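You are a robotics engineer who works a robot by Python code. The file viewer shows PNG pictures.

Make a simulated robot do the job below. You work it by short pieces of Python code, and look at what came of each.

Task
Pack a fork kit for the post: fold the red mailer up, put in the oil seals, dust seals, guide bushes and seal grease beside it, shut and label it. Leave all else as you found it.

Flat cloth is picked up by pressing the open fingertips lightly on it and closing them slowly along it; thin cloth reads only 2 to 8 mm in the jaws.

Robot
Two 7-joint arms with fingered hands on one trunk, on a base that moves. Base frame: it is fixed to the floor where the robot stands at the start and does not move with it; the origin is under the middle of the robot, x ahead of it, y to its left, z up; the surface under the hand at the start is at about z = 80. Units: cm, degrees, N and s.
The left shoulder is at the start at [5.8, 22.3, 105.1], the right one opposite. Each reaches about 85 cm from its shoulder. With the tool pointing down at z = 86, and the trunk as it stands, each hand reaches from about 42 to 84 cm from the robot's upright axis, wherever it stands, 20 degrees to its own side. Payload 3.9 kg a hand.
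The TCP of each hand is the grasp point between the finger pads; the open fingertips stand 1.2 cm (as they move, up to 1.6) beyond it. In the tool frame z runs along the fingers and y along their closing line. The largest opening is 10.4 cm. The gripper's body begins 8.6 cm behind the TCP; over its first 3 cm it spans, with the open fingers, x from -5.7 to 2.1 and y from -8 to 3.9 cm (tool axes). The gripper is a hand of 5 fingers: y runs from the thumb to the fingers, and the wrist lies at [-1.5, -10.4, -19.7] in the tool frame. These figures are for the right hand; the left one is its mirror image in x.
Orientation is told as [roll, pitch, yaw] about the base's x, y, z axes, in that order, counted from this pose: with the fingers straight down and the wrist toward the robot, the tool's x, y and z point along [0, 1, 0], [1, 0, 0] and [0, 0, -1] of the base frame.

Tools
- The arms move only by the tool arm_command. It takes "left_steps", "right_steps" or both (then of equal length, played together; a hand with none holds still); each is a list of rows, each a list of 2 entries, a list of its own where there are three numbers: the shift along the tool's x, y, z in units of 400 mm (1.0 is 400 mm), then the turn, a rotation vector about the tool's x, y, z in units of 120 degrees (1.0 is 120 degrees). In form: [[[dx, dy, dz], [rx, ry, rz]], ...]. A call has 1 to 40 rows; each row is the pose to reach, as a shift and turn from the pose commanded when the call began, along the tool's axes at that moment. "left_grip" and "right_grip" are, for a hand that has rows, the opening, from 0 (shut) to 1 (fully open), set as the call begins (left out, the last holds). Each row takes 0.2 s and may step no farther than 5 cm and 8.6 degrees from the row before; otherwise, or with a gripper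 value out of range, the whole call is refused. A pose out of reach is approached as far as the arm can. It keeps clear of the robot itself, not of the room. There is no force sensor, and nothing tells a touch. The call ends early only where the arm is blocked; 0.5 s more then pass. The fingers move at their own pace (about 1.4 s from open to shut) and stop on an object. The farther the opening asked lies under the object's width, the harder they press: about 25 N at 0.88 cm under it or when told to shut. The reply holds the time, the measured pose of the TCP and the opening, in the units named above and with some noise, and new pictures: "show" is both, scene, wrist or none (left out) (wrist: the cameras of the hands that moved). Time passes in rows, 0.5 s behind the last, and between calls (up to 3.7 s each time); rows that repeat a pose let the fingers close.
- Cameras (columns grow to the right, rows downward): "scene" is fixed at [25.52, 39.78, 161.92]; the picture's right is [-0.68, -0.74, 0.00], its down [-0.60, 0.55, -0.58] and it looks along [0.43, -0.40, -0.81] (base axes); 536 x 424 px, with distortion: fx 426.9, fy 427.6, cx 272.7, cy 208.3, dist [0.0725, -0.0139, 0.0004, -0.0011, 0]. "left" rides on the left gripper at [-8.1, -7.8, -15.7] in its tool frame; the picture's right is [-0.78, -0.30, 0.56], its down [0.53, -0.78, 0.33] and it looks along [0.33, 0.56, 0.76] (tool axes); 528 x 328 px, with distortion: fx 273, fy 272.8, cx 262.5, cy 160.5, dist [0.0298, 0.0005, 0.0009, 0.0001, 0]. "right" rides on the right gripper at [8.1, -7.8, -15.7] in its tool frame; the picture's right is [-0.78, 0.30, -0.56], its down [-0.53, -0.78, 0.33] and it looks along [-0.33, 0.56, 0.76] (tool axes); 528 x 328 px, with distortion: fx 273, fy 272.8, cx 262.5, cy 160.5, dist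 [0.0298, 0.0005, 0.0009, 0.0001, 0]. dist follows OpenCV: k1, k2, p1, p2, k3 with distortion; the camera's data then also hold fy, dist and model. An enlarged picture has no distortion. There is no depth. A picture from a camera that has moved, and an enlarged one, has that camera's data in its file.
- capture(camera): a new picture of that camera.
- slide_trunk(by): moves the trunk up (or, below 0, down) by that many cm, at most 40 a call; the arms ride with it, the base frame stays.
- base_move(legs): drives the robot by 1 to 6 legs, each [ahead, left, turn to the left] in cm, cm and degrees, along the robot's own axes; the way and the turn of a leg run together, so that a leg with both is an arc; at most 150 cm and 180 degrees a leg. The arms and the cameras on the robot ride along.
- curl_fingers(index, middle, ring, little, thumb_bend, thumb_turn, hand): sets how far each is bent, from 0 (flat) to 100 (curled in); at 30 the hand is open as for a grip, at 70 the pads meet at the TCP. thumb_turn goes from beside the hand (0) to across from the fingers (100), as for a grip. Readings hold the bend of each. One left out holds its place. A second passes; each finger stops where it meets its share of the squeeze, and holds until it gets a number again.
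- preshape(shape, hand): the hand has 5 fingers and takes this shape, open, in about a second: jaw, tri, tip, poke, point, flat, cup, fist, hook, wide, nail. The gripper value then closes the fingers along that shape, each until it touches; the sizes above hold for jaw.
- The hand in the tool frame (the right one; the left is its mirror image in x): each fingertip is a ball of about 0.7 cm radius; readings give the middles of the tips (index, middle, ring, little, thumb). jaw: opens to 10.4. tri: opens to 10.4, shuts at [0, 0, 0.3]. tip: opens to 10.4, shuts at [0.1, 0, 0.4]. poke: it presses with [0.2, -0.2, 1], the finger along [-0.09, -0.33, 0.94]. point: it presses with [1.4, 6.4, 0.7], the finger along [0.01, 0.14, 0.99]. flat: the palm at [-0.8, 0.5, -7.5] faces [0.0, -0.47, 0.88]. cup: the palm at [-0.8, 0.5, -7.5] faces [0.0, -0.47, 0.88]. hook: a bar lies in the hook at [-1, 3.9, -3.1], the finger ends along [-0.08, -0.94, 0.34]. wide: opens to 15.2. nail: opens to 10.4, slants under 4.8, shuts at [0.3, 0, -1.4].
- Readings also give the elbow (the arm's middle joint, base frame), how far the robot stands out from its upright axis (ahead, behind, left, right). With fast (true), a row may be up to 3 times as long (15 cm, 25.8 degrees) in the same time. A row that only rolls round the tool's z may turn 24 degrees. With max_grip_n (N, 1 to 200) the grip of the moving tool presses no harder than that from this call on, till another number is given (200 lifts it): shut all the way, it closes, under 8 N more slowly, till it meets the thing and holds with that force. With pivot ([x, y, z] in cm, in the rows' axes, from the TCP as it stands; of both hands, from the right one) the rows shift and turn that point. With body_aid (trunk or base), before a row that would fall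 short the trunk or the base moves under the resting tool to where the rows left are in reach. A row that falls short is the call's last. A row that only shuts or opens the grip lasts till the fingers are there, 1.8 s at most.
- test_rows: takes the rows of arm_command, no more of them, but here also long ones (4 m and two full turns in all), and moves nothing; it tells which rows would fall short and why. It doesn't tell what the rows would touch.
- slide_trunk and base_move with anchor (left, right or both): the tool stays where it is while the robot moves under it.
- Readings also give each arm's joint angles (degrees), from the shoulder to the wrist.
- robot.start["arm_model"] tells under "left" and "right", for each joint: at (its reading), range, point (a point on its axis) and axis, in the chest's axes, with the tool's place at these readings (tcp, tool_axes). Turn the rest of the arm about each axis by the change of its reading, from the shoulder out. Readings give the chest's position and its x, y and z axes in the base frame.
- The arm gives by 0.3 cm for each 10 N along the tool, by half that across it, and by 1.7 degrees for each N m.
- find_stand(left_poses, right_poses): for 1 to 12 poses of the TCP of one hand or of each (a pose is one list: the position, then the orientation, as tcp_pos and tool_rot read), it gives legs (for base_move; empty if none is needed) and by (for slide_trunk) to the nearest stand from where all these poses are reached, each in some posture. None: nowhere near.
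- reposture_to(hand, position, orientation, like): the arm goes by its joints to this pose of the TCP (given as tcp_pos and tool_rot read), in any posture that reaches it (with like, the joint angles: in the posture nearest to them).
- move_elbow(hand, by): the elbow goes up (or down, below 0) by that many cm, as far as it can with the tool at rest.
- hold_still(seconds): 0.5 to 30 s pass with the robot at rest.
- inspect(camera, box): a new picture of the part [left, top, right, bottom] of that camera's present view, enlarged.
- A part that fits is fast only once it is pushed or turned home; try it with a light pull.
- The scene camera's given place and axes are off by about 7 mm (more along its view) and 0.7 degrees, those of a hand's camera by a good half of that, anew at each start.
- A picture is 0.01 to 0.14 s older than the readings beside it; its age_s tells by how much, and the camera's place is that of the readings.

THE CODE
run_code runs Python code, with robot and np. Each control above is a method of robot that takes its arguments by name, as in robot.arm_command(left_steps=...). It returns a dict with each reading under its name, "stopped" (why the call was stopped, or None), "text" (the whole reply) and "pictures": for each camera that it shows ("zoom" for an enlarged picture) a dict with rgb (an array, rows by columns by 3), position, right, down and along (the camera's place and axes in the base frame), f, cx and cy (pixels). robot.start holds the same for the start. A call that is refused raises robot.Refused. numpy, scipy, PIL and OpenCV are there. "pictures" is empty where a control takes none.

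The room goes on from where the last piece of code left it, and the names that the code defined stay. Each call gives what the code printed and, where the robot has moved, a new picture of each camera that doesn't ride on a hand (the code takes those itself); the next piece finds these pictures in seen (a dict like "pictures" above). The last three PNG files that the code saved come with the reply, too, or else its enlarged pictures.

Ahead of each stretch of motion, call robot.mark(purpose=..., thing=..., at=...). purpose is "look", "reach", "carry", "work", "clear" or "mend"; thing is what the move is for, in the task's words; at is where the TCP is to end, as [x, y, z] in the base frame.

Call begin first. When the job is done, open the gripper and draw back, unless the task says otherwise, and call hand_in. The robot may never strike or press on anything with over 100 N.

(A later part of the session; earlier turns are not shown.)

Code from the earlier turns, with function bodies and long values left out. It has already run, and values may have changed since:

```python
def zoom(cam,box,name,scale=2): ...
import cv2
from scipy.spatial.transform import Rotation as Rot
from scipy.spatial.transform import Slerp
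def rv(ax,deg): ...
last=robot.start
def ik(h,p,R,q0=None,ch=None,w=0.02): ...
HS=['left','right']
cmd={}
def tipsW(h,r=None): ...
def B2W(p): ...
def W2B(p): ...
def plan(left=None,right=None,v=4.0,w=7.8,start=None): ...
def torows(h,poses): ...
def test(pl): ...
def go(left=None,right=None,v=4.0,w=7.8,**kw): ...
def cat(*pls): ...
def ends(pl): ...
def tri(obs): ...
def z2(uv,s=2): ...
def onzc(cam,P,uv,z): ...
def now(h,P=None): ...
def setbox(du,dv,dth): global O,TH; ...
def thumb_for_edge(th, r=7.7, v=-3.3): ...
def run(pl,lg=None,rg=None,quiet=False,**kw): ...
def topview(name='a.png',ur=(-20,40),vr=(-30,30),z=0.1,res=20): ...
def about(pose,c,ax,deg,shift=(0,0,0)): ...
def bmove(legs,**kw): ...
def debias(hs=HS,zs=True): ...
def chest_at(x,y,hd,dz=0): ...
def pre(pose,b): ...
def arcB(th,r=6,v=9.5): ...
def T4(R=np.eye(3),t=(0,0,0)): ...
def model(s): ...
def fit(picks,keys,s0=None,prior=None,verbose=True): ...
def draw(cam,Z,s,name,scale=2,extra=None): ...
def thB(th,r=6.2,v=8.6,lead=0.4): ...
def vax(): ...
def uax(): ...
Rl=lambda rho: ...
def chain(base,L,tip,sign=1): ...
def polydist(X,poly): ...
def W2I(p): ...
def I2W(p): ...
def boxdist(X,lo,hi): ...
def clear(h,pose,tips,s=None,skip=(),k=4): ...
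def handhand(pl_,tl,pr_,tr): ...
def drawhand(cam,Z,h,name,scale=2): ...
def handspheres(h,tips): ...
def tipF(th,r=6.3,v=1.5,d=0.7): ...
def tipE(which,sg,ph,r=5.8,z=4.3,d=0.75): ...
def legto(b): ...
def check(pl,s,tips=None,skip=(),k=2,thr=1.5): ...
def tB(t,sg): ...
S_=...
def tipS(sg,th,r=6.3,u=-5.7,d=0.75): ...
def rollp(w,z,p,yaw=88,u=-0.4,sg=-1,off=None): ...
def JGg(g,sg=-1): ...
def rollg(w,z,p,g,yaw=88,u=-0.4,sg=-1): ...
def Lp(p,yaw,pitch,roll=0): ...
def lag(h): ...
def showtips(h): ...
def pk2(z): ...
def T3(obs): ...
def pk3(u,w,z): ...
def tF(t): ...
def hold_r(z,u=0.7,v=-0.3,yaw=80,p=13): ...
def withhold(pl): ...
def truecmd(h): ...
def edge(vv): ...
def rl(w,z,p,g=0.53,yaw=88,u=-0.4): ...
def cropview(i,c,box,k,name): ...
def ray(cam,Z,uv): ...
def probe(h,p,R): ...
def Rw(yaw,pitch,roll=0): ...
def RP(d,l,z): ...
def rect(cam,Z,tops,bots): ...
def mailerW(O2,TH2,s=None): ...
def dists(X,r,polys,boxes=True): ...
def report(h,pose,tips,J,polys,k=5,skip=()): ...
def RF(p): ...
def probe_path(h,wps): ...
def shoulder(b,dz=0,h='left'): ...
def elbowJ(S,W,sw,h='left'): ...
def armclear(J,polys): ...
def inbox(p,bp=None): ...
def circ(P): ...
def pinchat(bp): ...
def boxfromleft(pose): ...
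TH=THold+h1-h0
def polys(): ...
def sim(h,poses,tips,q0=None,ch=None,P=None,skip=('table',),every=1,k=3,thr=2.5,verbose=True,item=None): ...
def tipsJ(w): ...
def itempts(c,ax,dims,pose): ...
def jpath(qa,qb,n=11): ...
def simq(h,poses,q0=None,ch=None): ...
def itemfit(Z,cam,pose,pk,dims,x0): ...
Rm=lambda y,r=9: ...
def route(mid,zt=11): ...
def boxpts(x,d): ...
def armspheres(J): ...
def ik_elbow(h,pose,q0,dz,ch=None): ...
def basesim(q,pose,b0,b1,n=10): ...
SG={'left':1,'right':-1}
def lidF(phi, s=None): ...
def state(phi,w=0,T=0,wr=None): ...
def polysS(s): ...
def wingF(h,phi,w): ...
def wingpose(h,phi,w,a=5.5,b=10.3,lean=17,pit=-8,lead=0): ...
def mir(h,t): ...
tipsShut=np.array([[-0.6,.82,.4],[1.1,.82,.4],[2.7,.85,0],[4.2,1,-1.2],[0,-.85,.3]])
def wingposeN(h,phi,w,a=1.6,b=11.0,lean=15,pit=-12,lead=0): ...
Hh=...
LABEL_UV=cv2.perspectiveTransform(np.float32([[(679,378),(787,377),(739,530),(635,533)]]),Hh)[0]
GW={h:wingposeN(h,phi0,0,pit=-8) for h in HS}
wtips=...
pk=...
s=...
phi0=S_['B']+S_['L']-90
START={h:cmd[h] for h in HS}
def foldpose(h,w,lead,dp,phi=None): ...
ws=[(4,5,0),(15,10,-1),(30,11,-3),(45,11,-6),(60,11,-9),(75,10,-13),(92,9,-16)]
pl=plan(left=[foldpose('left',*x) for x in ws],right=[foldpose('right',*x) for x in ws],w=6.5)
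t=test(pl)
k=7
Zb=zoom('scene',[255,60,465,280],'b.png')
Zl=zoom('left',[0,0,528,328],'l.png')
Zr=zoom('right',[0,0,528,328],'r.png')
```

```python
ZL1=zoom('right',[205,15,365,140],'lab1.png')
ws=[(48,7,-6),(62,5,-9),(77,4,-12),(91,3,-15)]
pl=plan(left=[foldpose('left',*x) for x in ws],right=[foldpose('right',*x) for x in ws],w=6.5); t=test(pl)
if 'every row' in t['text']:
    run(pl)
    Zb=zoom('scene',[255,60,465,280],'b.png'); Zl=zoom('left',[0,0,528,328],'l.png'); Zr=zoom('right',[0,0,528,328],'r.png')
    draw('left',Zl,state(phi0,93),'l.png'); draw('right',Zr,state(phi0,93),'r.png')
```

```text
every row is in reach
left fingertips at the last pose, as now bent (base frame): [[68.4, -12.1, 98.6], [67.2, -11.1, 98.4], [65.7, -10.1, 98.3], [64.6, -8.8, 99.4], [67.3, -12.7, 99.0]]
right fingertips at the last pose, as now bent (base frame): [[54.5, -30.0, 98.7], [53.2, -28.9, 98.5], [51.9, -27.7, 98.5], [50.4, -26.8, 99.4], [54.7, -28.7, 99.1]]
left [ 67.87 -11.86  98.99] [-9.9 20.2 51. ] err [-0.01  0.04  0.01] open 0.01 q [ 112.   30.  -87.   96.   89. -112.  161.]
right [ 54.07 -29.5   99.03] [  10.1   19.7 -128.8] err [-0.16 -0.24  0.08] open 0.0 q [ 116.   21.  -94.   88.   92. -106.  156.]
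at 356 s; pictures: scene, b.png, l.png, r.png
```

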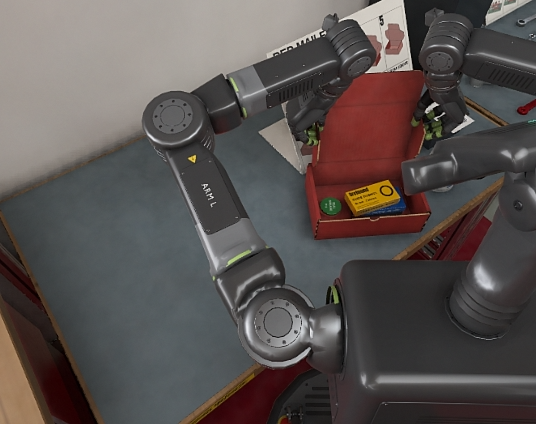

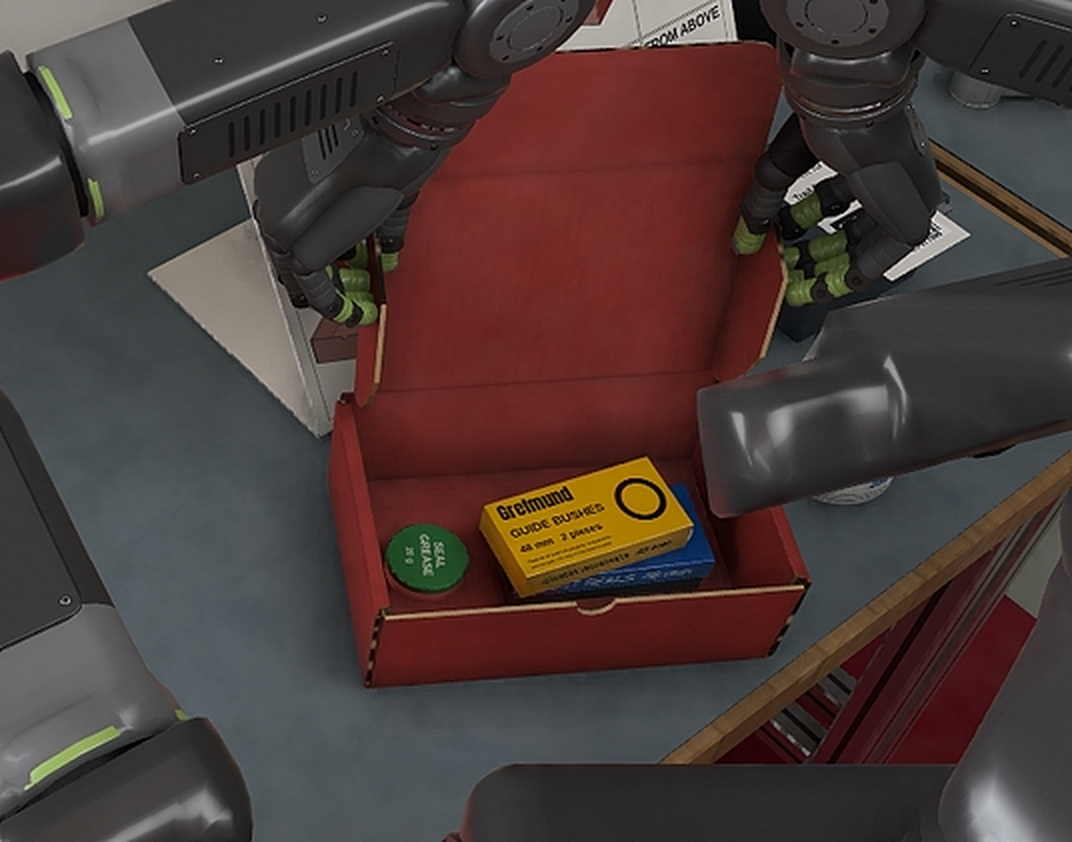

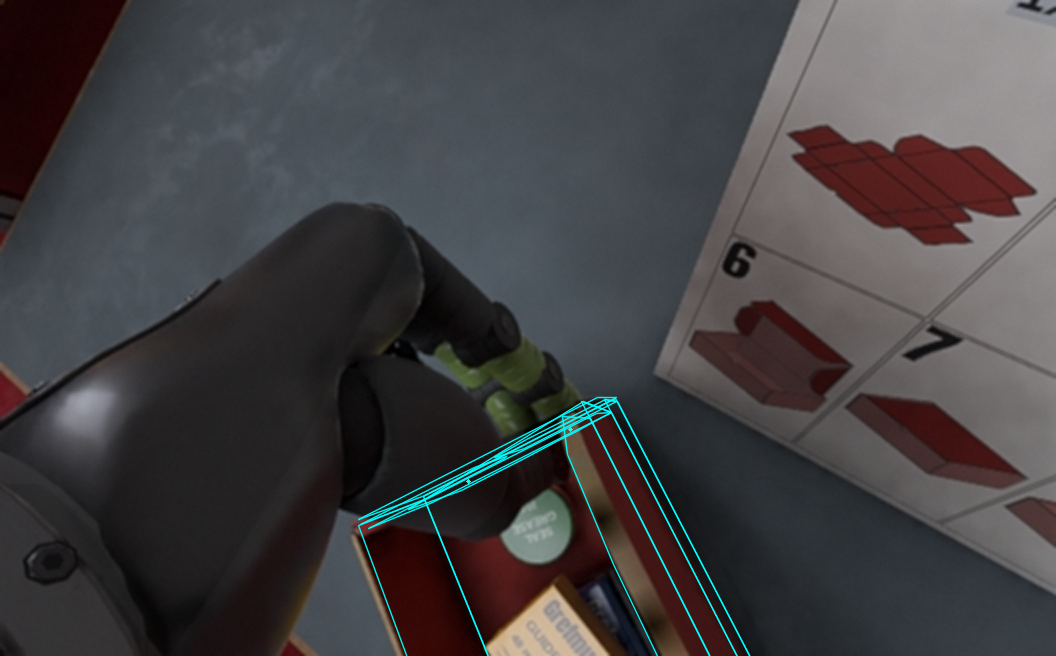

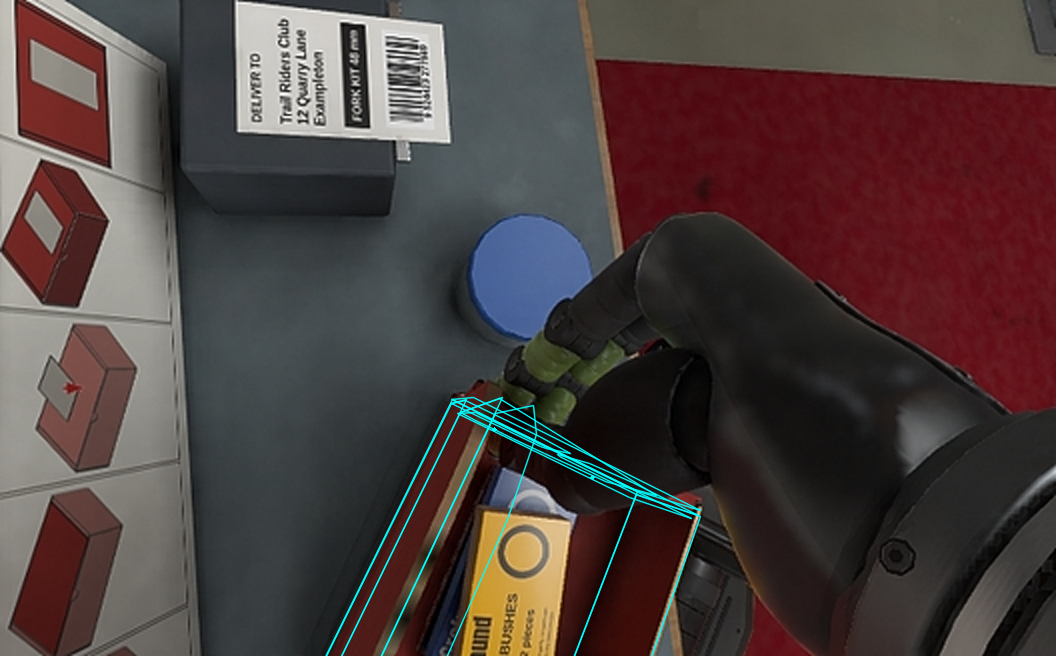

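```python
ZL2=zoom('right',[70,0,250,112],'lab2.png')
pk={('F',1):(369,687),('F',0):(770,656),('F',2):(384,616),('F',3):(806,584),('notch',1):(595,611),('wl',6):(385,305),('wl',5):(379,386),('wr',6):(785,283),('wr',5):(760,362),('T',5):(757,42),('B',2):(345,398)}
s=fit([('scene',Zb,pk)],['du','dv','yaw','L','B','F','roll','tilt','wl','wr'],state(phi0,92),prior={'B':0.3,'F':0.3,'roll':0.1,'tilt':0.1})
setbox(s['du'],s['dv'],s['yaw']); S_.update(L=s['L'],B=s['B'],F=s['F']); phi0=S_['B']+S_['L']-90; print(phi0)
draw('scene',Zb,state(phi0,s['wl'],0,s['wr']),'b2.png')
for h in HS: wtips(h,phi0,92)
def tuckF(phi,T):
    o,eb,en,ev=lidF(phi); c,s_=np.cos(np.radians(T)),np.sin(np.radians(T))
    return o+14.85*eb, eb*c-en*s_, en*c+eb*s_, ev
def tuckpose(phi,T,dl,t=4.8,v=0.8,rad=0):
    o,et,en,ev=tuckF(phi,T); R=np.c_[ev,en,-et]@rv([1,0,0],-dl); p=o+t*et+v*ev; oh=lidF(phi)[0]+v*ev
    return (p-rad*(p-oh)/np.linalg.norm(p-oh),R)
q=np.array([116,30,-94,90,92,-80,60.])
for T_,dl in ((0,30),(30,30),(60,15),(95,-10)):
    po=tuckpose(-4,T_,dl); q,e,J=ik('right',*po,q); print(T_,round(e,1),q.round(0),J[3].round(0),report('right',po,mir('right',tipsShut),J,polysS(state(-4,58,T_)),3,('m_T',)))
def cornerpose(h,phi,a=4.3,b=11.0,out=0,back=0,yaw=28,D=6.0,up=0):
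    # thumb centre on the wing's outer face, fingers behind the lid
    o,eb,en,ev=lidF(phi); g=SG[h]; c,s_=np.cos(np.radians(yaw)),np.sin(np.radians(yaw))
    y=en*c-g*ev*s_; z=-en*s_-g*ev*c; R=np.c_[np.cross(y,z),y,z]
    R=R@rv([0,1,0],g*up)
    th=o+b*eb+(back-a)*en+g*(11.85+out)*ev
    return (th-R@np.array([0,-D/2,0.35]),R)
def tipsD(D): T=tipsJ(0).copy(); T[:4,1]=D/2+np.array([0,0,.05,.1]); T[4,1]=-D/2; T[:,2]=[.38,.38,.02,-1.25,.33]; return T
for h in HS:
    q=np.array([80,40,-60,80,40,-60,0.])
    for ph in (-4,25,52):
        po=cornerpose(h,ph); q,e,J=ik(h,*po,q); print(h,ph,round(e,1),q.round(0),J[3].round(0),W2B(J[5]).round(0),report(h,po,mir(h,tipsD(6)),J,polysS(state(ph,91,60)),5))
```

```text
{'du': -0.34, 'dv': -0.4, 'yaw': 0.68, 'L': -4.56, 'B': 87.12, 'F': 87.67, 'roll': -0.51, 'tilt': -0.66, 'wl': 88.46, 'wr': 96.97} rms 0.083 max 0.26
box [ 54.56 -16.06  80.  ] -37.75527765573878
-7.438953003608063
left [[0.73, 10.73, 0.74], [2.41, 10.36, 0.85], [4.14, 10.07, 0.93], [5.81, 10.9, 1.15], [1.56, 11.08, -0.57]]
right [[0.88, 10.68, 0.24], [2.69, 10.34, 0.37], [4.25, 10.05, 0.23], [6.12, 10.83, 0.38], [1.64, 11.08, -0.95]]
0 0.0 [123.  16. -94. 107.  52. -83.  90.] [ 25. -32. 122.] {'m_L:thumb3': 3.2, 'm_wr:little3': 9.4, 'm_wl:index3': 10.2}
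30 0.0 [ 120.   13. -106.  124.   14. -100.  111.] [ 27. -32. 120.] {'m_L:thumb3': 3.2, 'm_wr:little3': 9.4, 'm_wl:index3': 10.2}
60 0.0 [ 142.  -12. -137.  125.   24. -109.  153.] [ 32. -17. 129.] {'m_L:thumb3': 3.4, 'm_wr:little3': 9.2, 'm_wl:index3': 10.0}
95 1.8 [ 140.  -23. -146.  123.   26. -115.  165.] [ 35. -13. 126.] {'m_L:index3': 3.5, 'm_F:wrist': 5.8, 'm_sl:cam': 8.4}
left -4 0.0 [ 41.  35. -15.  90. 119. -66.  31.] [64. 28. 86.] [ 7. 33. 17.] {'m_wl:thumb3': -0.0, 'm_L:index3': 0.1, 'table:elbow': 0.6, 'm_T:index3': 2.5, 'board:palm': 4.2}
left 25 0.0 [ 31.  32.  -6. 100. 118. -67.   5.] [60. 30. 83.] [ 3. 33. 16.] {'table:elbow': -2.7, 'm_wl:thumb3': -0.0, 'm_L:middle3': 0.1, 'm_T:index3': 2.5, 'm_il:little3': 6.0}
left 52 0.0 [ 22.  27.   1. 105. 118. -72. -25.] [56. 30. 80.] [-0. 33. 13.] {'table:elbow': -5.6, 'm_wl:thumb3': -0.0, 'm_L:index3': 0.1, 'm_il:thumb3': 2.3, 'm_sl:thumb3': 2.4}
right -4 0.0 [ 51.  26. -21.  78. 118. -73.  28.] [ 16. -32.  87.] [  7. -33.  17.] {'m_wr:thumb3': -0.0, 'm_L:middle3': 0.1, 'm_T:index3': 2.5, 'dispenser:palm': 4.7, 'm_B:little3': 6.2}
right 25 0.0 [ 41.  25. -13.  90. 118. -74.   2.] [ 13. -29.  84.] [  3. -33.  16.] {'m_wr:thumb3': -0.0, 'm_L:middle3': 0.1, 'm_T:index3': 2.5, 'm_ir:little3': 6.0, 'm_B:little3': 6.2}
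right 52 0.0 [ 32.  22.  -7.  95. 118. -78. -27.] [ 11. -26.  81.] [ -0. -33.  13.] {'m_wr:thumb3': -0.0, 'm_L:index3': 0.1, 'm_ir:thumb3': 2.3, 'm_sr:thumb3': 2.4, 'm_T:index3': 2.5}
at 356 s; pictures: lab2.png, b2.png
```

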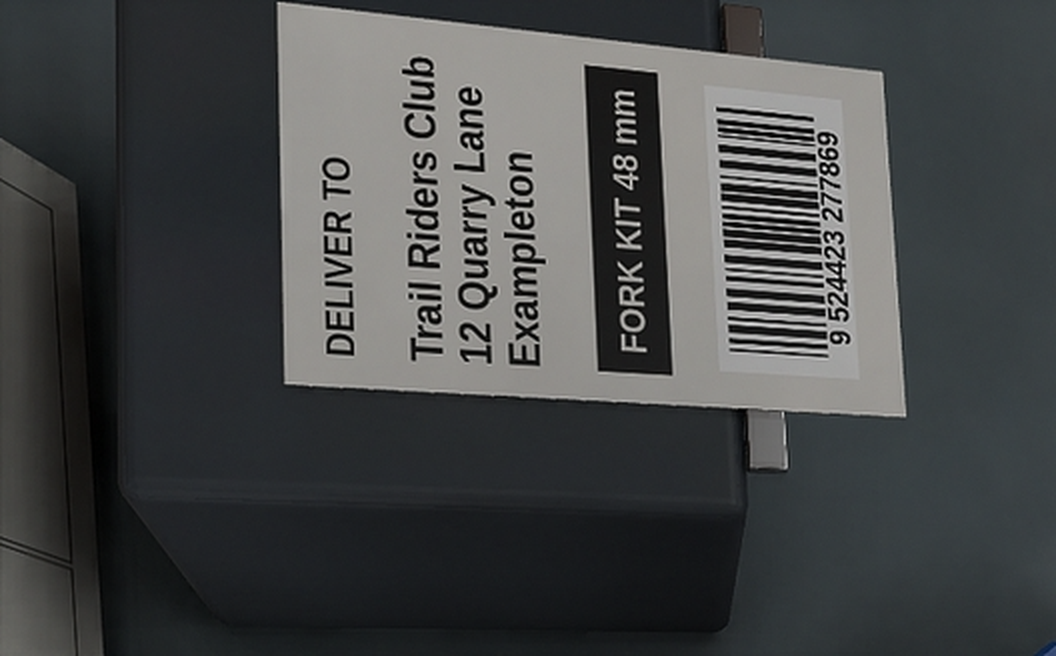

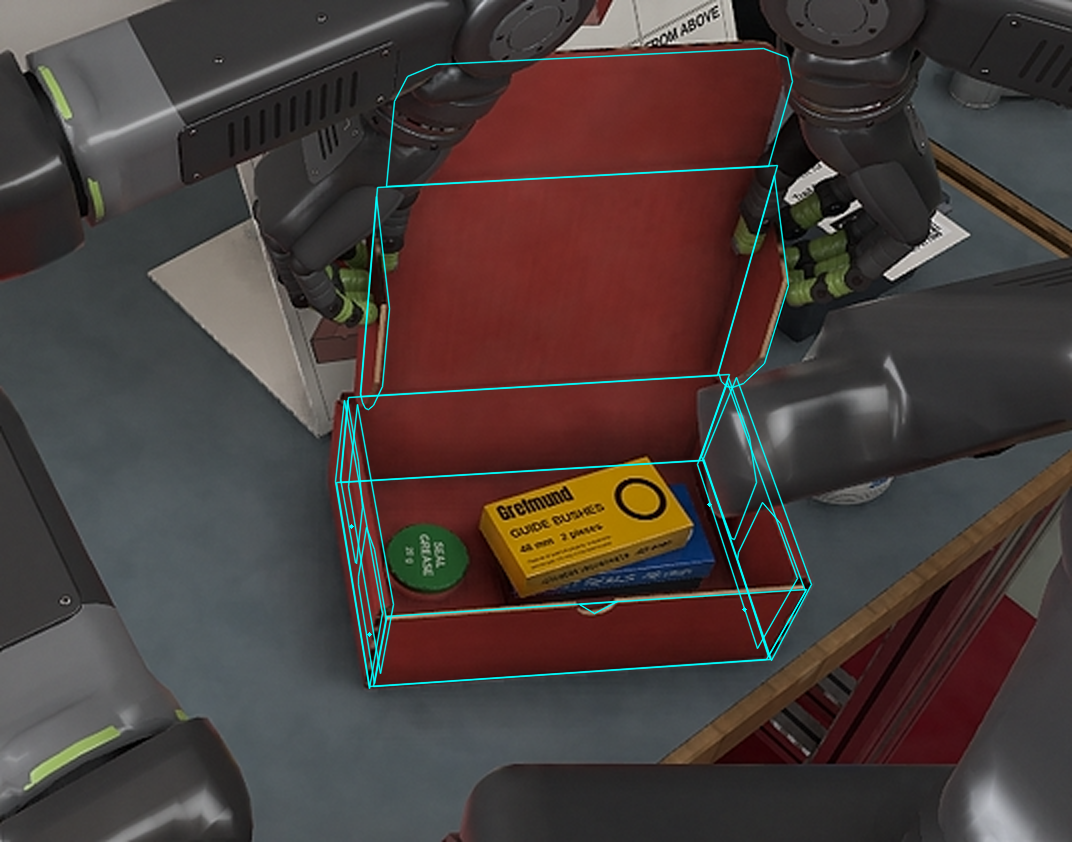

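```python
x0,y0,h0=last['robot x, y, heading']
def standat(d,dv=0,dh=0):
    p=B2W([-d,dv,0]); return (p[0],p[1],TH+dh)
print(W2B([x0,y0,80]))
for d in (44.5,50,55):
  for vv in (0,-6):
    b=standat(d,-1,-2); ch=chest_at(*b); q=np.array([116,30,-94,90,92,-80,60.])
    ps=[tuckpose(-5,T_,dl,v=vv) for T_,dl in ((0,30),(15,32),(30,30),(45,23),(60,15),(78,2),(95,-10))]
    o=simq('right',ps,q,ch); print(d,vv,'maxerr %.1f'%max(x[1] for x in o),o[0][0].round(0),o[-1][0].round(0),o[-1][2][3].round(0))
  for h in HS:
    for up in (0,25):
        ps=[cornerpose(h,ph,up=-up) for ph in (-4,10,25,40,52)]; o=simq(h,ps,np.array([100,40,-85,80,170,-70,0.]),ch)
        print('   ',h,up,'maxerr %.1f'%max(x[1] for x in o),o[0][0].round(0),o[-1][0].round(0),[int(x[2][3][2]) for x in o],W2B(o[0][2][5]).round(0))
```

```text
[-44.28   1.9    0.  ]
44.5 0 maxerr 1.4 [124.  15. -95. 105.  53. -84.  91.] [ 139.  -23. -145.  121.   29. -115.  163.] [ 35. -14. 126.]
44.5 -6 maxerr 0.0 [123.  26. -93. 111.  52. -83.  87.] [  82.   26. -101.  128.  -49. -103.   89.] [ 22. -38.  99.]
    left 0 maxerr 0.0 [ 60.  52. -51.  85. 153. -55.  10.] [ 33.  52. -28. 100. 150. -56. -47.] [95, 94, 92, 91, 89] [ 7. 33. 17.]
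    left 25 maxerr 0.0 [ 39.  38. -28.  84. 153. -56.  17.] [ 34.  31. -18.  81. 146. -83. -33.] [86, 85, 84, 83, 83] [ 6. 31.  9.]
    right 0 maxerr 0.0 [ 66.  44. -59.  82. 153. -52.  10.] [ 42.  46. -39.  98. 148. -53. -46.] [95, 94, 92, 90, 89] [  7. -33.  17.]
    right 25 maxerr 0.0 [ 45.  32. -36.  81. 153. -54.  16.] [ 40.  26. -27.  78. 145. -81. -34.] [86, 85, 84, 83, 83] [  6. -31.   9.]
50 0 maxerr 0.0 [122.  13. -97.  93.  52. -77.  85.] [  91.   14. -106.  111.  -38. -103.   99.] [ 24. -31. 104.]
50 -6 maxerr 0.0 [121.  23. -95. 100.  51. -76.  82.] [  96.   23. -112.  118.  -37. -103.  105.] [ 20. -35. 106.]
    left 0 maxerr 0.0 [ 68.  44. -55.  68. 153. -62.   8.] [ 44.  47. -35.  87. 150. -61. -48.] [96, 94, 93, 91, 90] [ 7. 33. 17.]
    left 25 maxerr 0.0 [ 49.  33. -32.  68. 153. -62.  16.] [ 46.  27. -23.  64. 146. -89. -36.] [87, 86, 86, 85, 85] [ 6. 31.  9.]
    right 0 maxerr 0.0 [ 72.  35. -60.  65. 153. -60.   8.] [ 51.  40. -42.  84. 148. -59. -47.] [96, 95, 93, 91, 89] [  7. -33.  17.]
    right 25 maxerr 0.0 [ 54.  26. -38.  64. 153. -61.  14.] [ 51.  21. -30.  60. 146. -87. -38.] [88, 87, 86, 86, 86] [  6. -31.   9.]
55 0 maxerr 0.0 [121.  10. -99.  81.  53. -70.  79.] [ 106.    7. -121.  102.  -21. -103.  119.] [ 23. -26. 111.]
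55 -6 maxerr 0.0 [120.  20. -97.  88.  52. -69.  76.] [ 102.   20. -117.  108.  -31.  -99.  115.] [ 17. -31. 109.]
    left 0 maxerr 0.0 [ 75.  34. -58.  48. 153. -70.   5.] [ 53.  41. -40.  73. 150. -66. -49.] [97, 96, 94, 92, 91] [ 7. 33. 17.]
    left 25 maxerr 0.0 [ 60.  26. -35.  48. 153. -71.  13.] [ 58.  22. -28.  43. 146. -96. -41.] [90, 90, 89, 89, 89] [ 6. 31.  9.]
    right 0 maxerr 0.0 [ 78.  25. -61.  42. 153. -70.   4.] [ 58.  33. -45.  69. 148. -65. -49.] [98, 96, 94, 92, 90] [  7. -33.  17.]
    right 25 maxerr 0.0 [ 64.  18. -40.  42. 153. -71.  11.] [ 63.  15. -34.  36. 147. -96. -43.] [91, 91, 90, 90, 90] [  6. -31.   9.]
at 356 s; pictures: none, as the robot has not moved
```

```python
def exitposes(h):
    o,ea,eb,en=wingF(h,phi0,58)
    a=foldpose(h,74,2,-12); b=foldpose(h,58,0,-8); c=foldpose(h,48,0,-4)
    return [a,(b[0]+1.0*ea+1.0*eb,b[1]),(c[0]+4.2*ea+4.2*eb,c[1])]
UP=28
def seqs(UP):
    L=exitposes('left'); Cp=cornerpose('left',-5,out=6,back=0.7,up=UP)
    SLp=Slerp([0,1],Rot.from_matrix([L[-1][1],Cp[1]]))
    L+= [(B2W([4.5,21.5,22]),SLp(0.45).as_matrix()),Cp]
    R_=exitposes('right'); Tp=tuckpose(-5,0,30,v=-15.5); R_+=[Tp]
    return L,R_
for UP in (15,30):
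    L,R_=seqs(UP); pl=plan(left=L,right=R_); print('UP',UP,len(pl['left']))
    PS=polysS(state(-5,58,0))
    ql=sim('left',pl['left'],tipsJ(3.6),P=PS,skip=('m_base',),thr=1.2,verbose=UP==30); qr=sim('right',pl['right'],mir('right',tipsJ(3.6)),P=PS,thr=1.2,verbose=UP==30)
    ps=plan(left=[cornerpose('left',ph,up=UP) for ph in (-5,10,25,40,52)],start=ends(pl))['left']; o=simq('left',ps,ql); print('left close',[int(x[2][3][2]) for x in o],o[-1][0].round(0),max(x[1] for x in o))
    tp=[tuckpose(-5,T_,dl,v=-6) for T_,dl in ((0,30),(15,32),(30,30),(45,23),(60,15),(78,2),(95,-10),(65,5))]
    Cp=cornerpose('right',-5,out=6,back=0.7,up=UP); e1=tuckpose(-5,62,5,t=11,v=-12)
    SLp=Slerp([0,1],Rot.from_matrix([e1[1],Cp[1]]))
    ps=plan(right=tp+[e1,(B2W([1,-21,24]),SLp(0.5).as_matrix()),Cp]+[cornerpose('right',ph,up=UP) for ph in (-5,10,25,40,52)],start=ends(pl))['right']; o=simq('right',ps,qr)
    print('right',len(o),[int(x[2][3][2]) for x in o[::2]],[x[0].round(0).astype(int).tolist() for x in o[::6]],o[-1][0].round(0),max(x[1] for x in o))
```

```text
UP 15 18
left close [101, 101, 101, 100, 100, 99, 98, 96, 95, 94] [ 32.  65. -35. 116. 152. -32. -55.] 0.0005378156359132747
right 38 [119, 121, 119, 117, 107, 103, 106, 105, 101, 104, 104, 102, 99, 96, 95, 94, 92, 90, 87] [[125, 40, -96, 116, 53, -74, 80], [119, 27, -107, 131, 8, -95, 107], [95, 34, -91, 141, -14, -102, 88], [67, 76, -44, 139, 46, -44, 75], [62, 62, -42, 101, 121, -51, 20], [63, 42, -44, 86, 128, -60, 13], [36, 45, -26, 106, 128, -50, -33]] [ 34.  45. -25. 107. 128. -51. -36.] 3.281038160576747
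UP 30 17
0 [ 67.9 -11.9  99. ] e0.0 [120, 31, -98, 96, 95, -103, 157] elb [ 69.  19. 119.] {'m_wl:little3': -0.7, 'm_L:thumb3': 0.3, 'm_T:thumb2': 0.6}
1 [ 67.9 -11.7  99. ] e0.0 [121, 31, -98, 96, 94, -103, 150] elb [ 69.  19. 119.] {'m_wl:little3': -0.1, 'm_L:thumb3': 0.7, 'm_T:thumb1': 0.9}
2 [ 67.9 -11.4  99.1] e0.0 [121, 33, -98, 97, 92, -102, 141] elb [ 69.  20. 119.] {'m_wl:little3': 0.8}
4 [ 68.2 -10.4 100.1] e0.0 [122, 37, -97, 101, 89, -99, 125] elb [ 70.  22. 119.] {}
8 [ 70.2  -2.9 102.8] e0.0 [121, 64, -90, 115, 91, -81, 92] elb [ 69.  37. 114.] {}
12 [ 71.3  -2.9 100.8] e0.0 [106, 74, -87, 106, 116, -56, 47] elb [ 68.  41. 109.] {}
16 [71.3 -7.9 99. ] e0.0 [90, 63, -79, 88, 143, -56, 9] elb [ 70.  35. 106.] {}
0 [ 54.2 -29.4  98.9] e0.0 [118, 21, -95, 88, 93, -103, 152] elb [ 24. -34. 118.] {'m_wr:little2': -0.8, 'm_L:thumb3': 0.2, 'm_T:thumb2': 0.6}
1 [ 54.2 -29.7  98.9] e0.0 [118, 22, -95, 88, 92, -102, 146] elb [ 23. -35. 118.] {'m_wr:little3': -0.9, 'm_L:thumb3': 0.3, 'm_T:thumb1': 0.6}
2 [ 54.2 -29.9  98.9] e0.0 [118, 22, -95, 88, 91, -101, 138] elb [ 23. -35. 118.] {'m_wr:little3': -0.0, 'm_L:thumb3': 0.4, 'm_T:thumb1': 0.6}
3 [ 54.2 -30.   99. ] e0.0 [118, 24, -95, 89, 89, -100, 132] elb [ 23. -35. 118.] {'m_L:thumb3': 0.7, 'm_T:thumb1': 0.7, 'm_wr:ring3': 0.7}
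4 [ 53.8 -30.2  99.4] e0.0 [118, 25, -95, 91, 88, -98, 125] elb [ 22. -35. 118.] {}
8 [ 50.4 -30.8 104.9] e0.0 [125, 34, -92, 104, 82, -95, 105] elb [ 16. -36. 121.] {}
12 [ 51.  -32.4 107. ] e0.0 [127, 39, -94, 113, 67, -85, 89] elb [ 13. -37. 120.] {}
16 [ 52.8 -34.3 107.4] e0.0 [125, 44, -97, 117, 53, -72, 77] elb [ 11. -38. 119.] {}
left close [105, 105, 105, 105, 105, 104, 103, 102, 100, 99] [ 39.  74. -45. 127. 148. -12. -57.] 0.0016210709352371055
right 36 [119, 121, 119, 117, 106, 103, 106, 105, 102, 104, 104, 101, 99, 98, 97, 95, 93, 91] [[125, 40, -96, 116, 53, -74, 80], [118, 27, -108, 131, 7, -96, 107], [96, 36, -90, 143, -12, -102, 87], [71, 77, -46, 135, 58, -44, 64], [71, 53, -47, 91, 117, -64, 19], [62, 50, -44, 103, 114, -50, 8]] [ 34.  54. -30. 119. 116. -34. -30.] 3.2930490527882714
at 356 s; pictures: none, as the robot has not moved
```

```python
UP=25
L,R_=seqs(UP); pl=plan(left=L,right=R_); t=test(pl)
if 'every row' in t['text']:
    robot.mark(purpose='reach',thing='red mailer tuck flap',at=[float(x) for x in tuckpose(-5,0,30,v=-6)[0]])
    run(pl,lg=0.4,rg=0.36); print(last['left_elbow'],last['right_elbow'])
    Zb=zoom('scene',[255,60,465,280],'b.png'); Zl=zoom('left',[0,0,528,328],'l.png'); Zr=zoom('right',[0,0,528,328],'r.png')
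```

```text
every row is in reach
left fingertips at the last pose, as now bent (base frame): [[70.7, -8.4, 99.4], [71.5, -8.2, 97.9], [72.3, -7.7, 96.4], [73.7, -6.6, 95.6], [70.5, -7.0, 98.9]]
right fingertips at the last pose, as now bent (base frame): [[53.5, -34.1, 107.2], [52.4, -35.6, 107.5], [51.2, -36.8, 107.6], [49.7, -37.5, 108.7], [52.1, -33.9, 106.9]]
left [71.37 -7.88 99.06] [-67.4   4.5 -65.7] err [0.06 0.01 0.05] open 4.25 q [ 80.  62. -68.  87. 143. -57.  10.]
right [ 52.67 -34.43 107.4 ] [  0.1 -24.9 -38. ] err [-0.13 -0.13 -0.01] open 3.77 q [124.  45. -96. 118.  53. -72.  77.]
[69.69, 35.5, 103.3] [10.21, -37.88, 118.45]
at 361 s; pictures: scene, b.png, l.png, r.png
```

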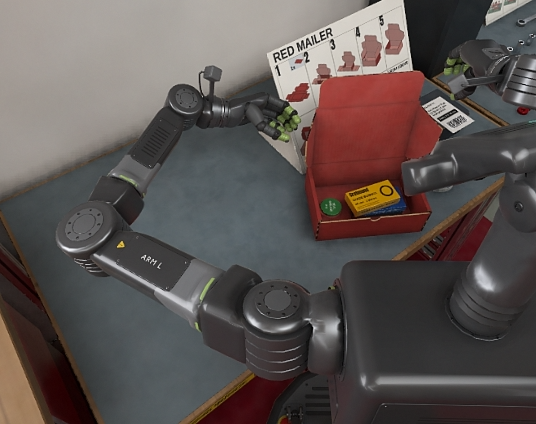

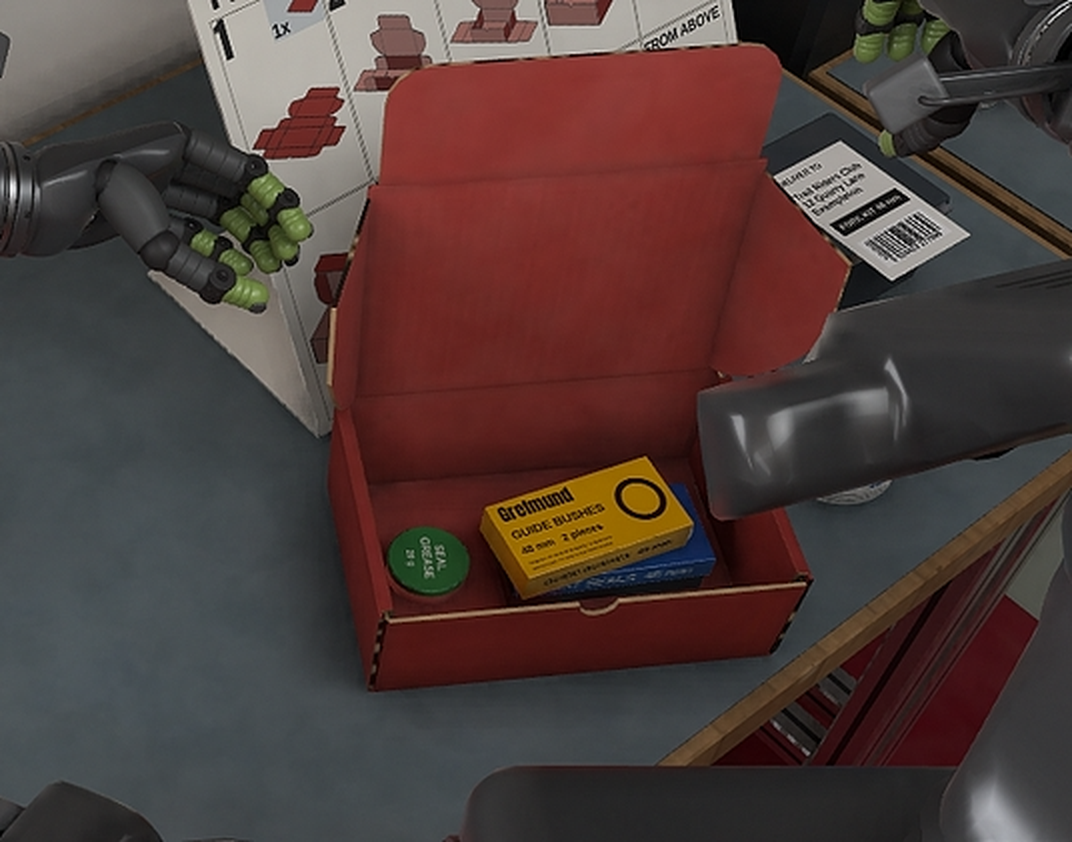

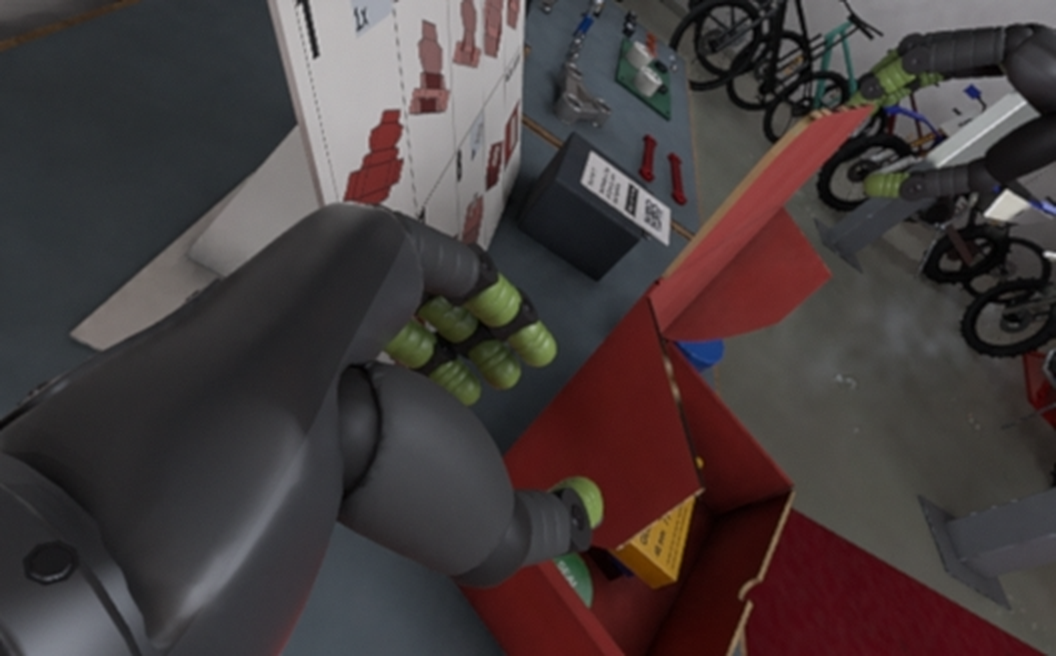

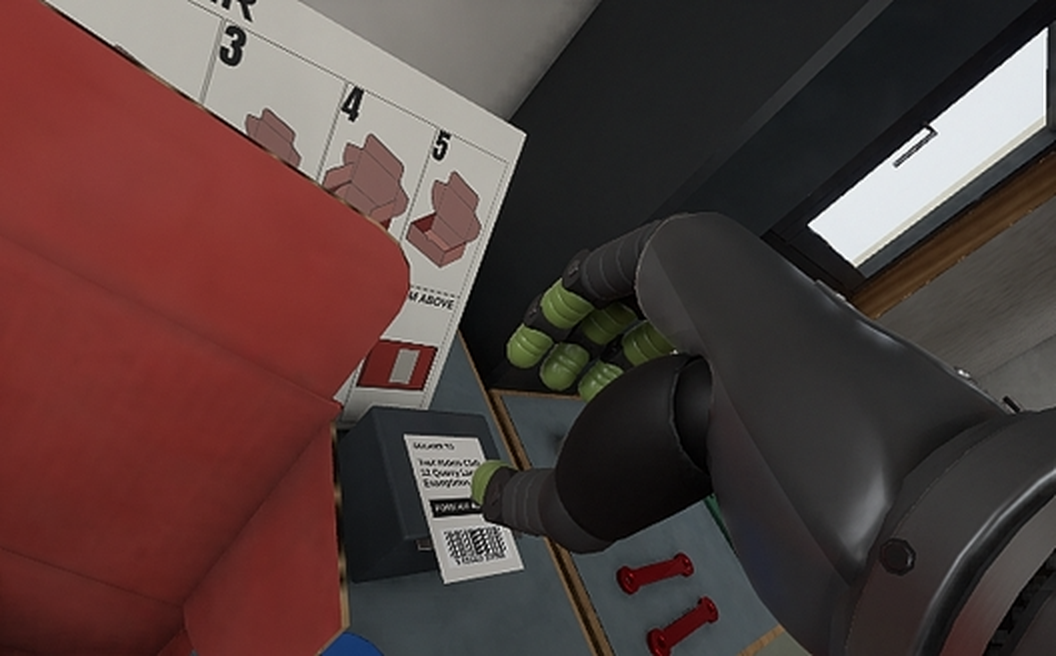

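```python
pk={('F',1):(372,690),('F',0):(772,652),('F',2):(386,619),('F',3):(808,582),('notch',1):(598,612),('wl',6):(333,308),('wl',5):(331,386),('wr',6):(850,264),('L',2):(371,187),('L',3):(767,160)}
s=fit([('scene',Zb,pk),('left',Zl,{('wl',6):(700,490),('wr',6):(830,274),('wr',5):(788,319),('F',3):(793,487),('L',2):(650,295)}),('right',Zr,{('L',3):(341,406),('wr',6):(346,626)})],['du','dv','yaw','L','B','F','wl','wr'],state(phi0,55),prior={'B':0.3,'F':0.3})
setbox(s['du'],s['dv'],s['yaw']); S_.update(L=s['L'],B=s['B'],F=s['F']); phi0=S_['B']+S_['L']-90; print(phi0); WR={'left':s['wl'],'right':s['wr']}
s1=state(phi0,s['wl'],0,s['wr']); draw('scene',Zb,s1,'b2.png'); draw('right',Zr,s1,'r2.png'); draw('left',Zl,s1,'l2.png')
```

```text
{'du': 0.05, 'dv': 0.09, 'yaw': 1.9, 'L': -5.4, 'B': 87.39, 'F': 87.98, 'wl': 64.3, 'wr': 61.35} rms 0.184 max 0.62
box [ 54.65 -16.02  80.  ] -35.858002676909614
-8.003749217492825
at 361 s; pictures: b2.png, r2.png, l2.png
```

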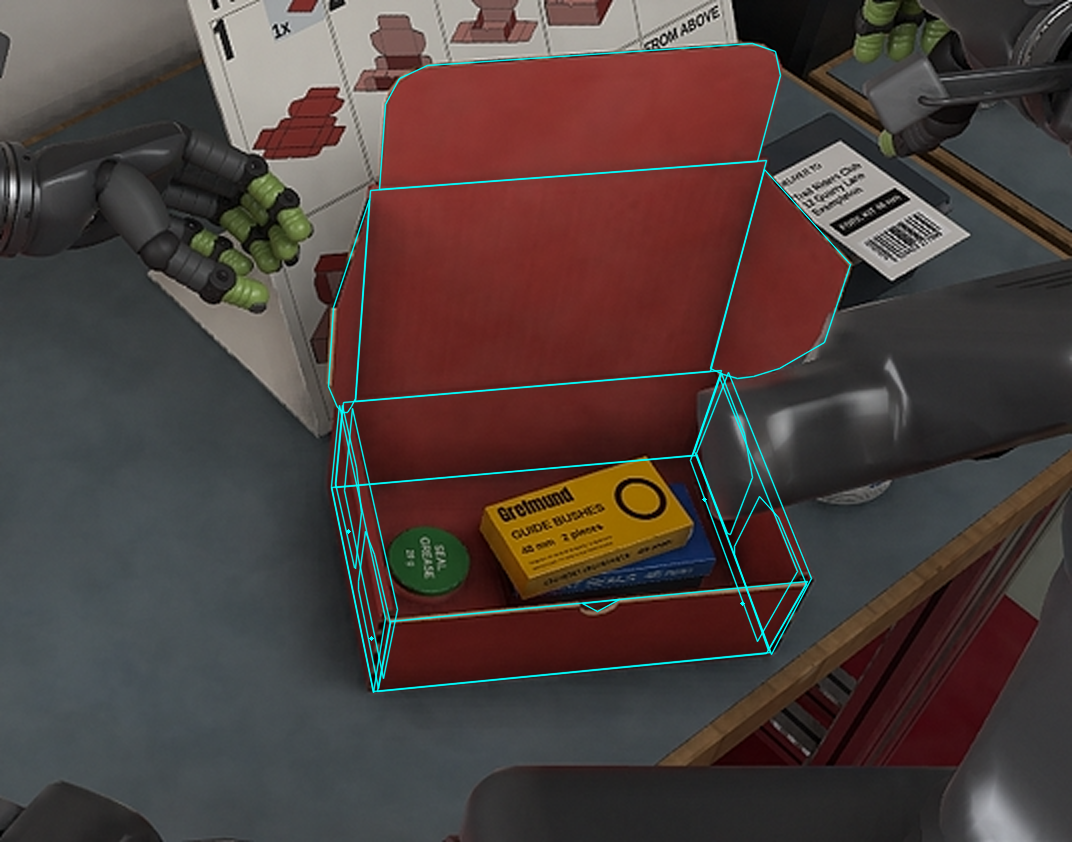

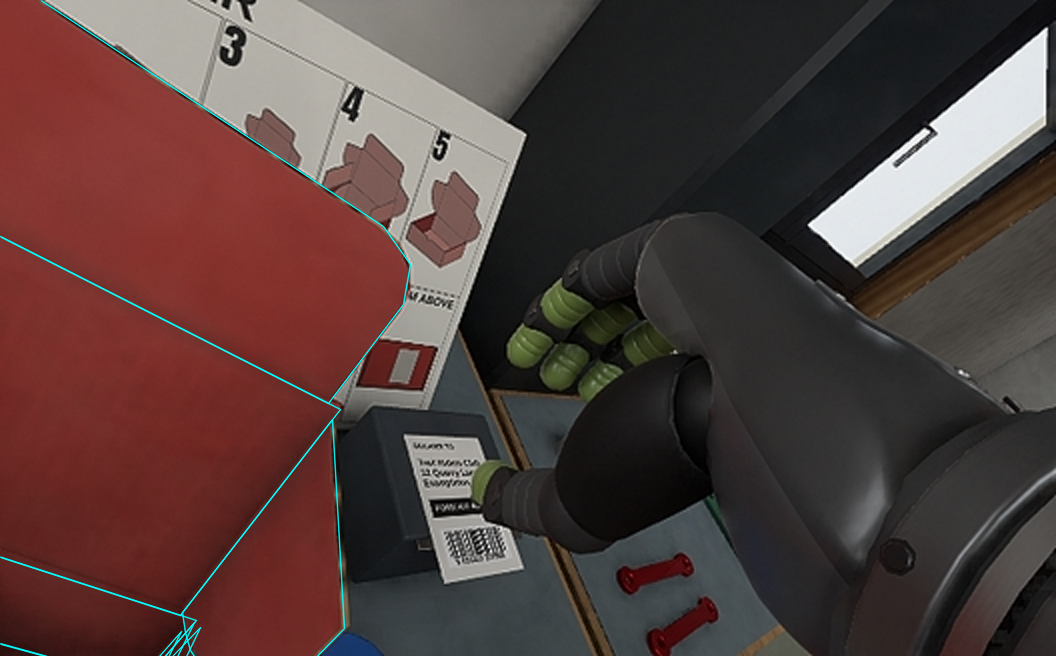

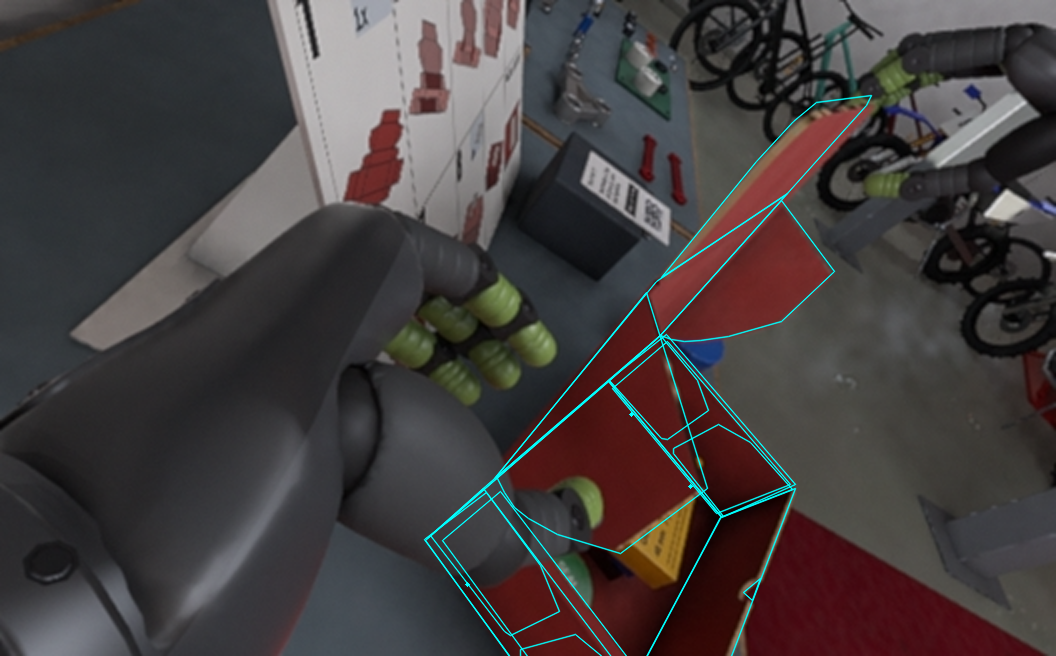

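```python
debias(['right']); VT=-6
G=tuckpose(phi0,0,30,v=VT); pl=plan(right=[tuckpose(phi0,0,30,v=-13),G],v=3)
print([report('right',po,last['right_fingertips'],None,polysS(s1),2) for po in pl['right']])
KT=[(8,38,-7,0.15),(20,36,-6,0.3),(35,28,-5,0.35),(50,19,-4,0.3),(65,9,-4,0.25),(80,0,-4,0.15),(98,-10,-4,0.1)]
TP=[tuckpose(ph,T_,dl,v=VT,rad=rd) for T_,dl,ph,rd in KT]
pf=plan(right=TP,start={'right':G},v=1.2,w=6.5); o=simq('right',pl['right']+pf['right']); print(len(pf['right']),max(x[1] for x in o),o[-1][0].round(0))
t=test(cat(pl,pf))
if 'every row' in t['text']:
    run(pl); robot.mark(purpose='work',thing='red mailer tuck flap',at=[float(x) for x in TP[-1][0]])
    run({'right':[cmd['right']]},rg=0); print(last['right_fingertips'])
    run(plan(right=TP[:3],v=1.2,w=6.5)); print(last['right_fingertips'])
    Zb=zoom('scene',[255,60,465,280],'b.png'); Zl=zoom('left',[0,0,528,328],'l.png')
    draw('left',Zl,state(-5,WR['left'],35,WR['right']),'l.png'); draw('scene',Zb,state(-5,WR['left'],35,WR['right']),'b.png')
```

```text
debias right [-0.11 -0.07 -0.04]
[{'m_T:index3': 2.9, 'm_wr:thumb3': 4.1}, {'m_T:thumb3': 0.9, 'm_L:thumb3': 2.8}, {'m_T:thumb3': 0.8, 'm_L:thumb3': 2.8}, {'m_T:little3': 1.1, 'm_L:thumb3': 2.9}]
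11 0.0015622184008346248 [  88.   28. -111.  127.  -51. -103.   99.]
every row is in reach
right fingertips at the last pose, as now bent (base frame): [[55.5, -23.3, 104.9], [54.5, -24.7, 104.9], [53.2, -25.7, 105.0], [51.4, -26.2, 105.3], [54.6, -23.4, 99.7]]
right [ 59.77 -27.07 107.31] [ -0.3 -22.  -36.1] err [-0.1   0.12  0.02] open 3.77 q [124.  27. -95. 108.  56. -76.  82.]
right [ 59.79 -27.05 107.33] [ -0.2 -22.  -36.1] err [-0.08  0.14  0.04] open 0.47 q [124.  27. -95. 108.  56. -76.  82.]
[[0.62, 0.69, 0.51], [-1.07, 0.62, 0.39], [-2.66, 0.67, -0.07], [-4.37, 1.16, -1.23], [-0.04, -1.38, 0.35]]
right [ 56.77 -24.73 106.66] [ -0.7 -57.8 -35.1] err [0.   0.22 0.23] open 0.17 q [ 118.   28. -108.  132.    4.  -95.  107.]
[[0.26, 0.35, 0.24], [-1.1, 0.34, 0.27], [-2.7, 0.31, 0.16], [-4.29, 0.85, -1.23], [-0.14, -0.92, 0.24]]
at 365 s; pictures: scene, l.png, b.png
```

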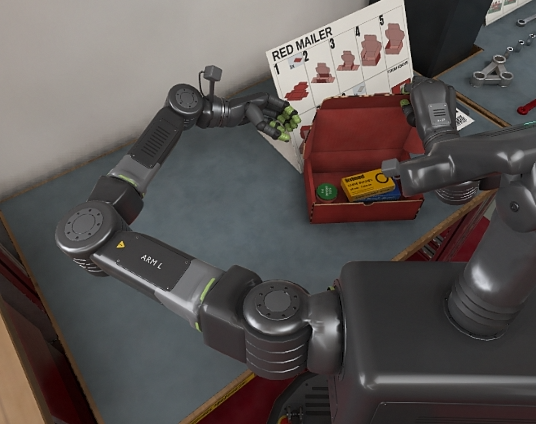

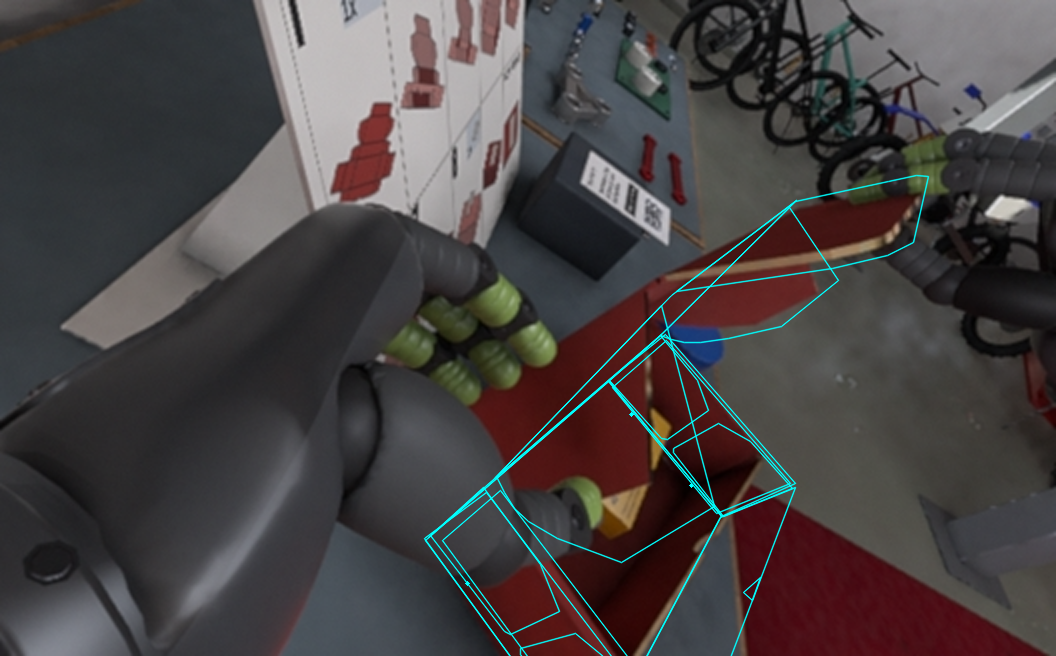

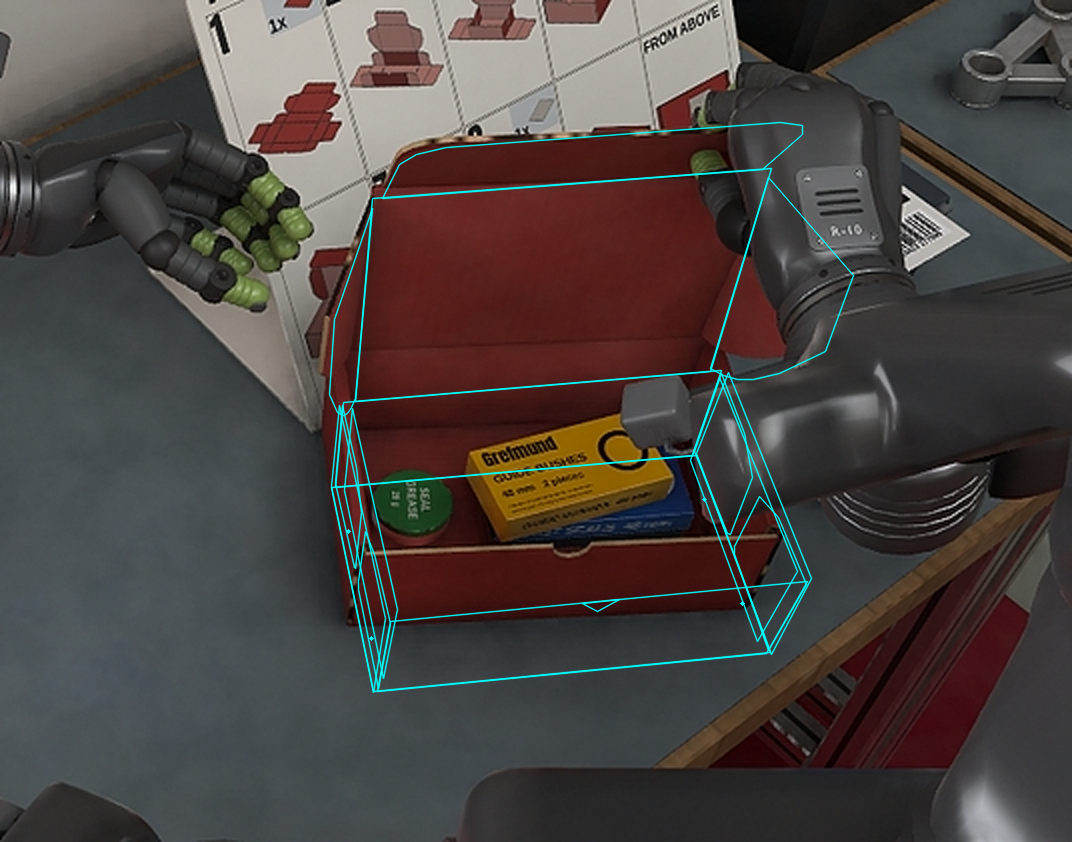

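```python
Zb=zoom('scene',[255,60,465,280],'b.png'); Zl=zoom('left',[0,0,528,328],'l.png'); Zr=zoom('right',[0,0,528,328],'r.png')
```

```text
at 365 s; pictures: b.png, l.png, r.png
```

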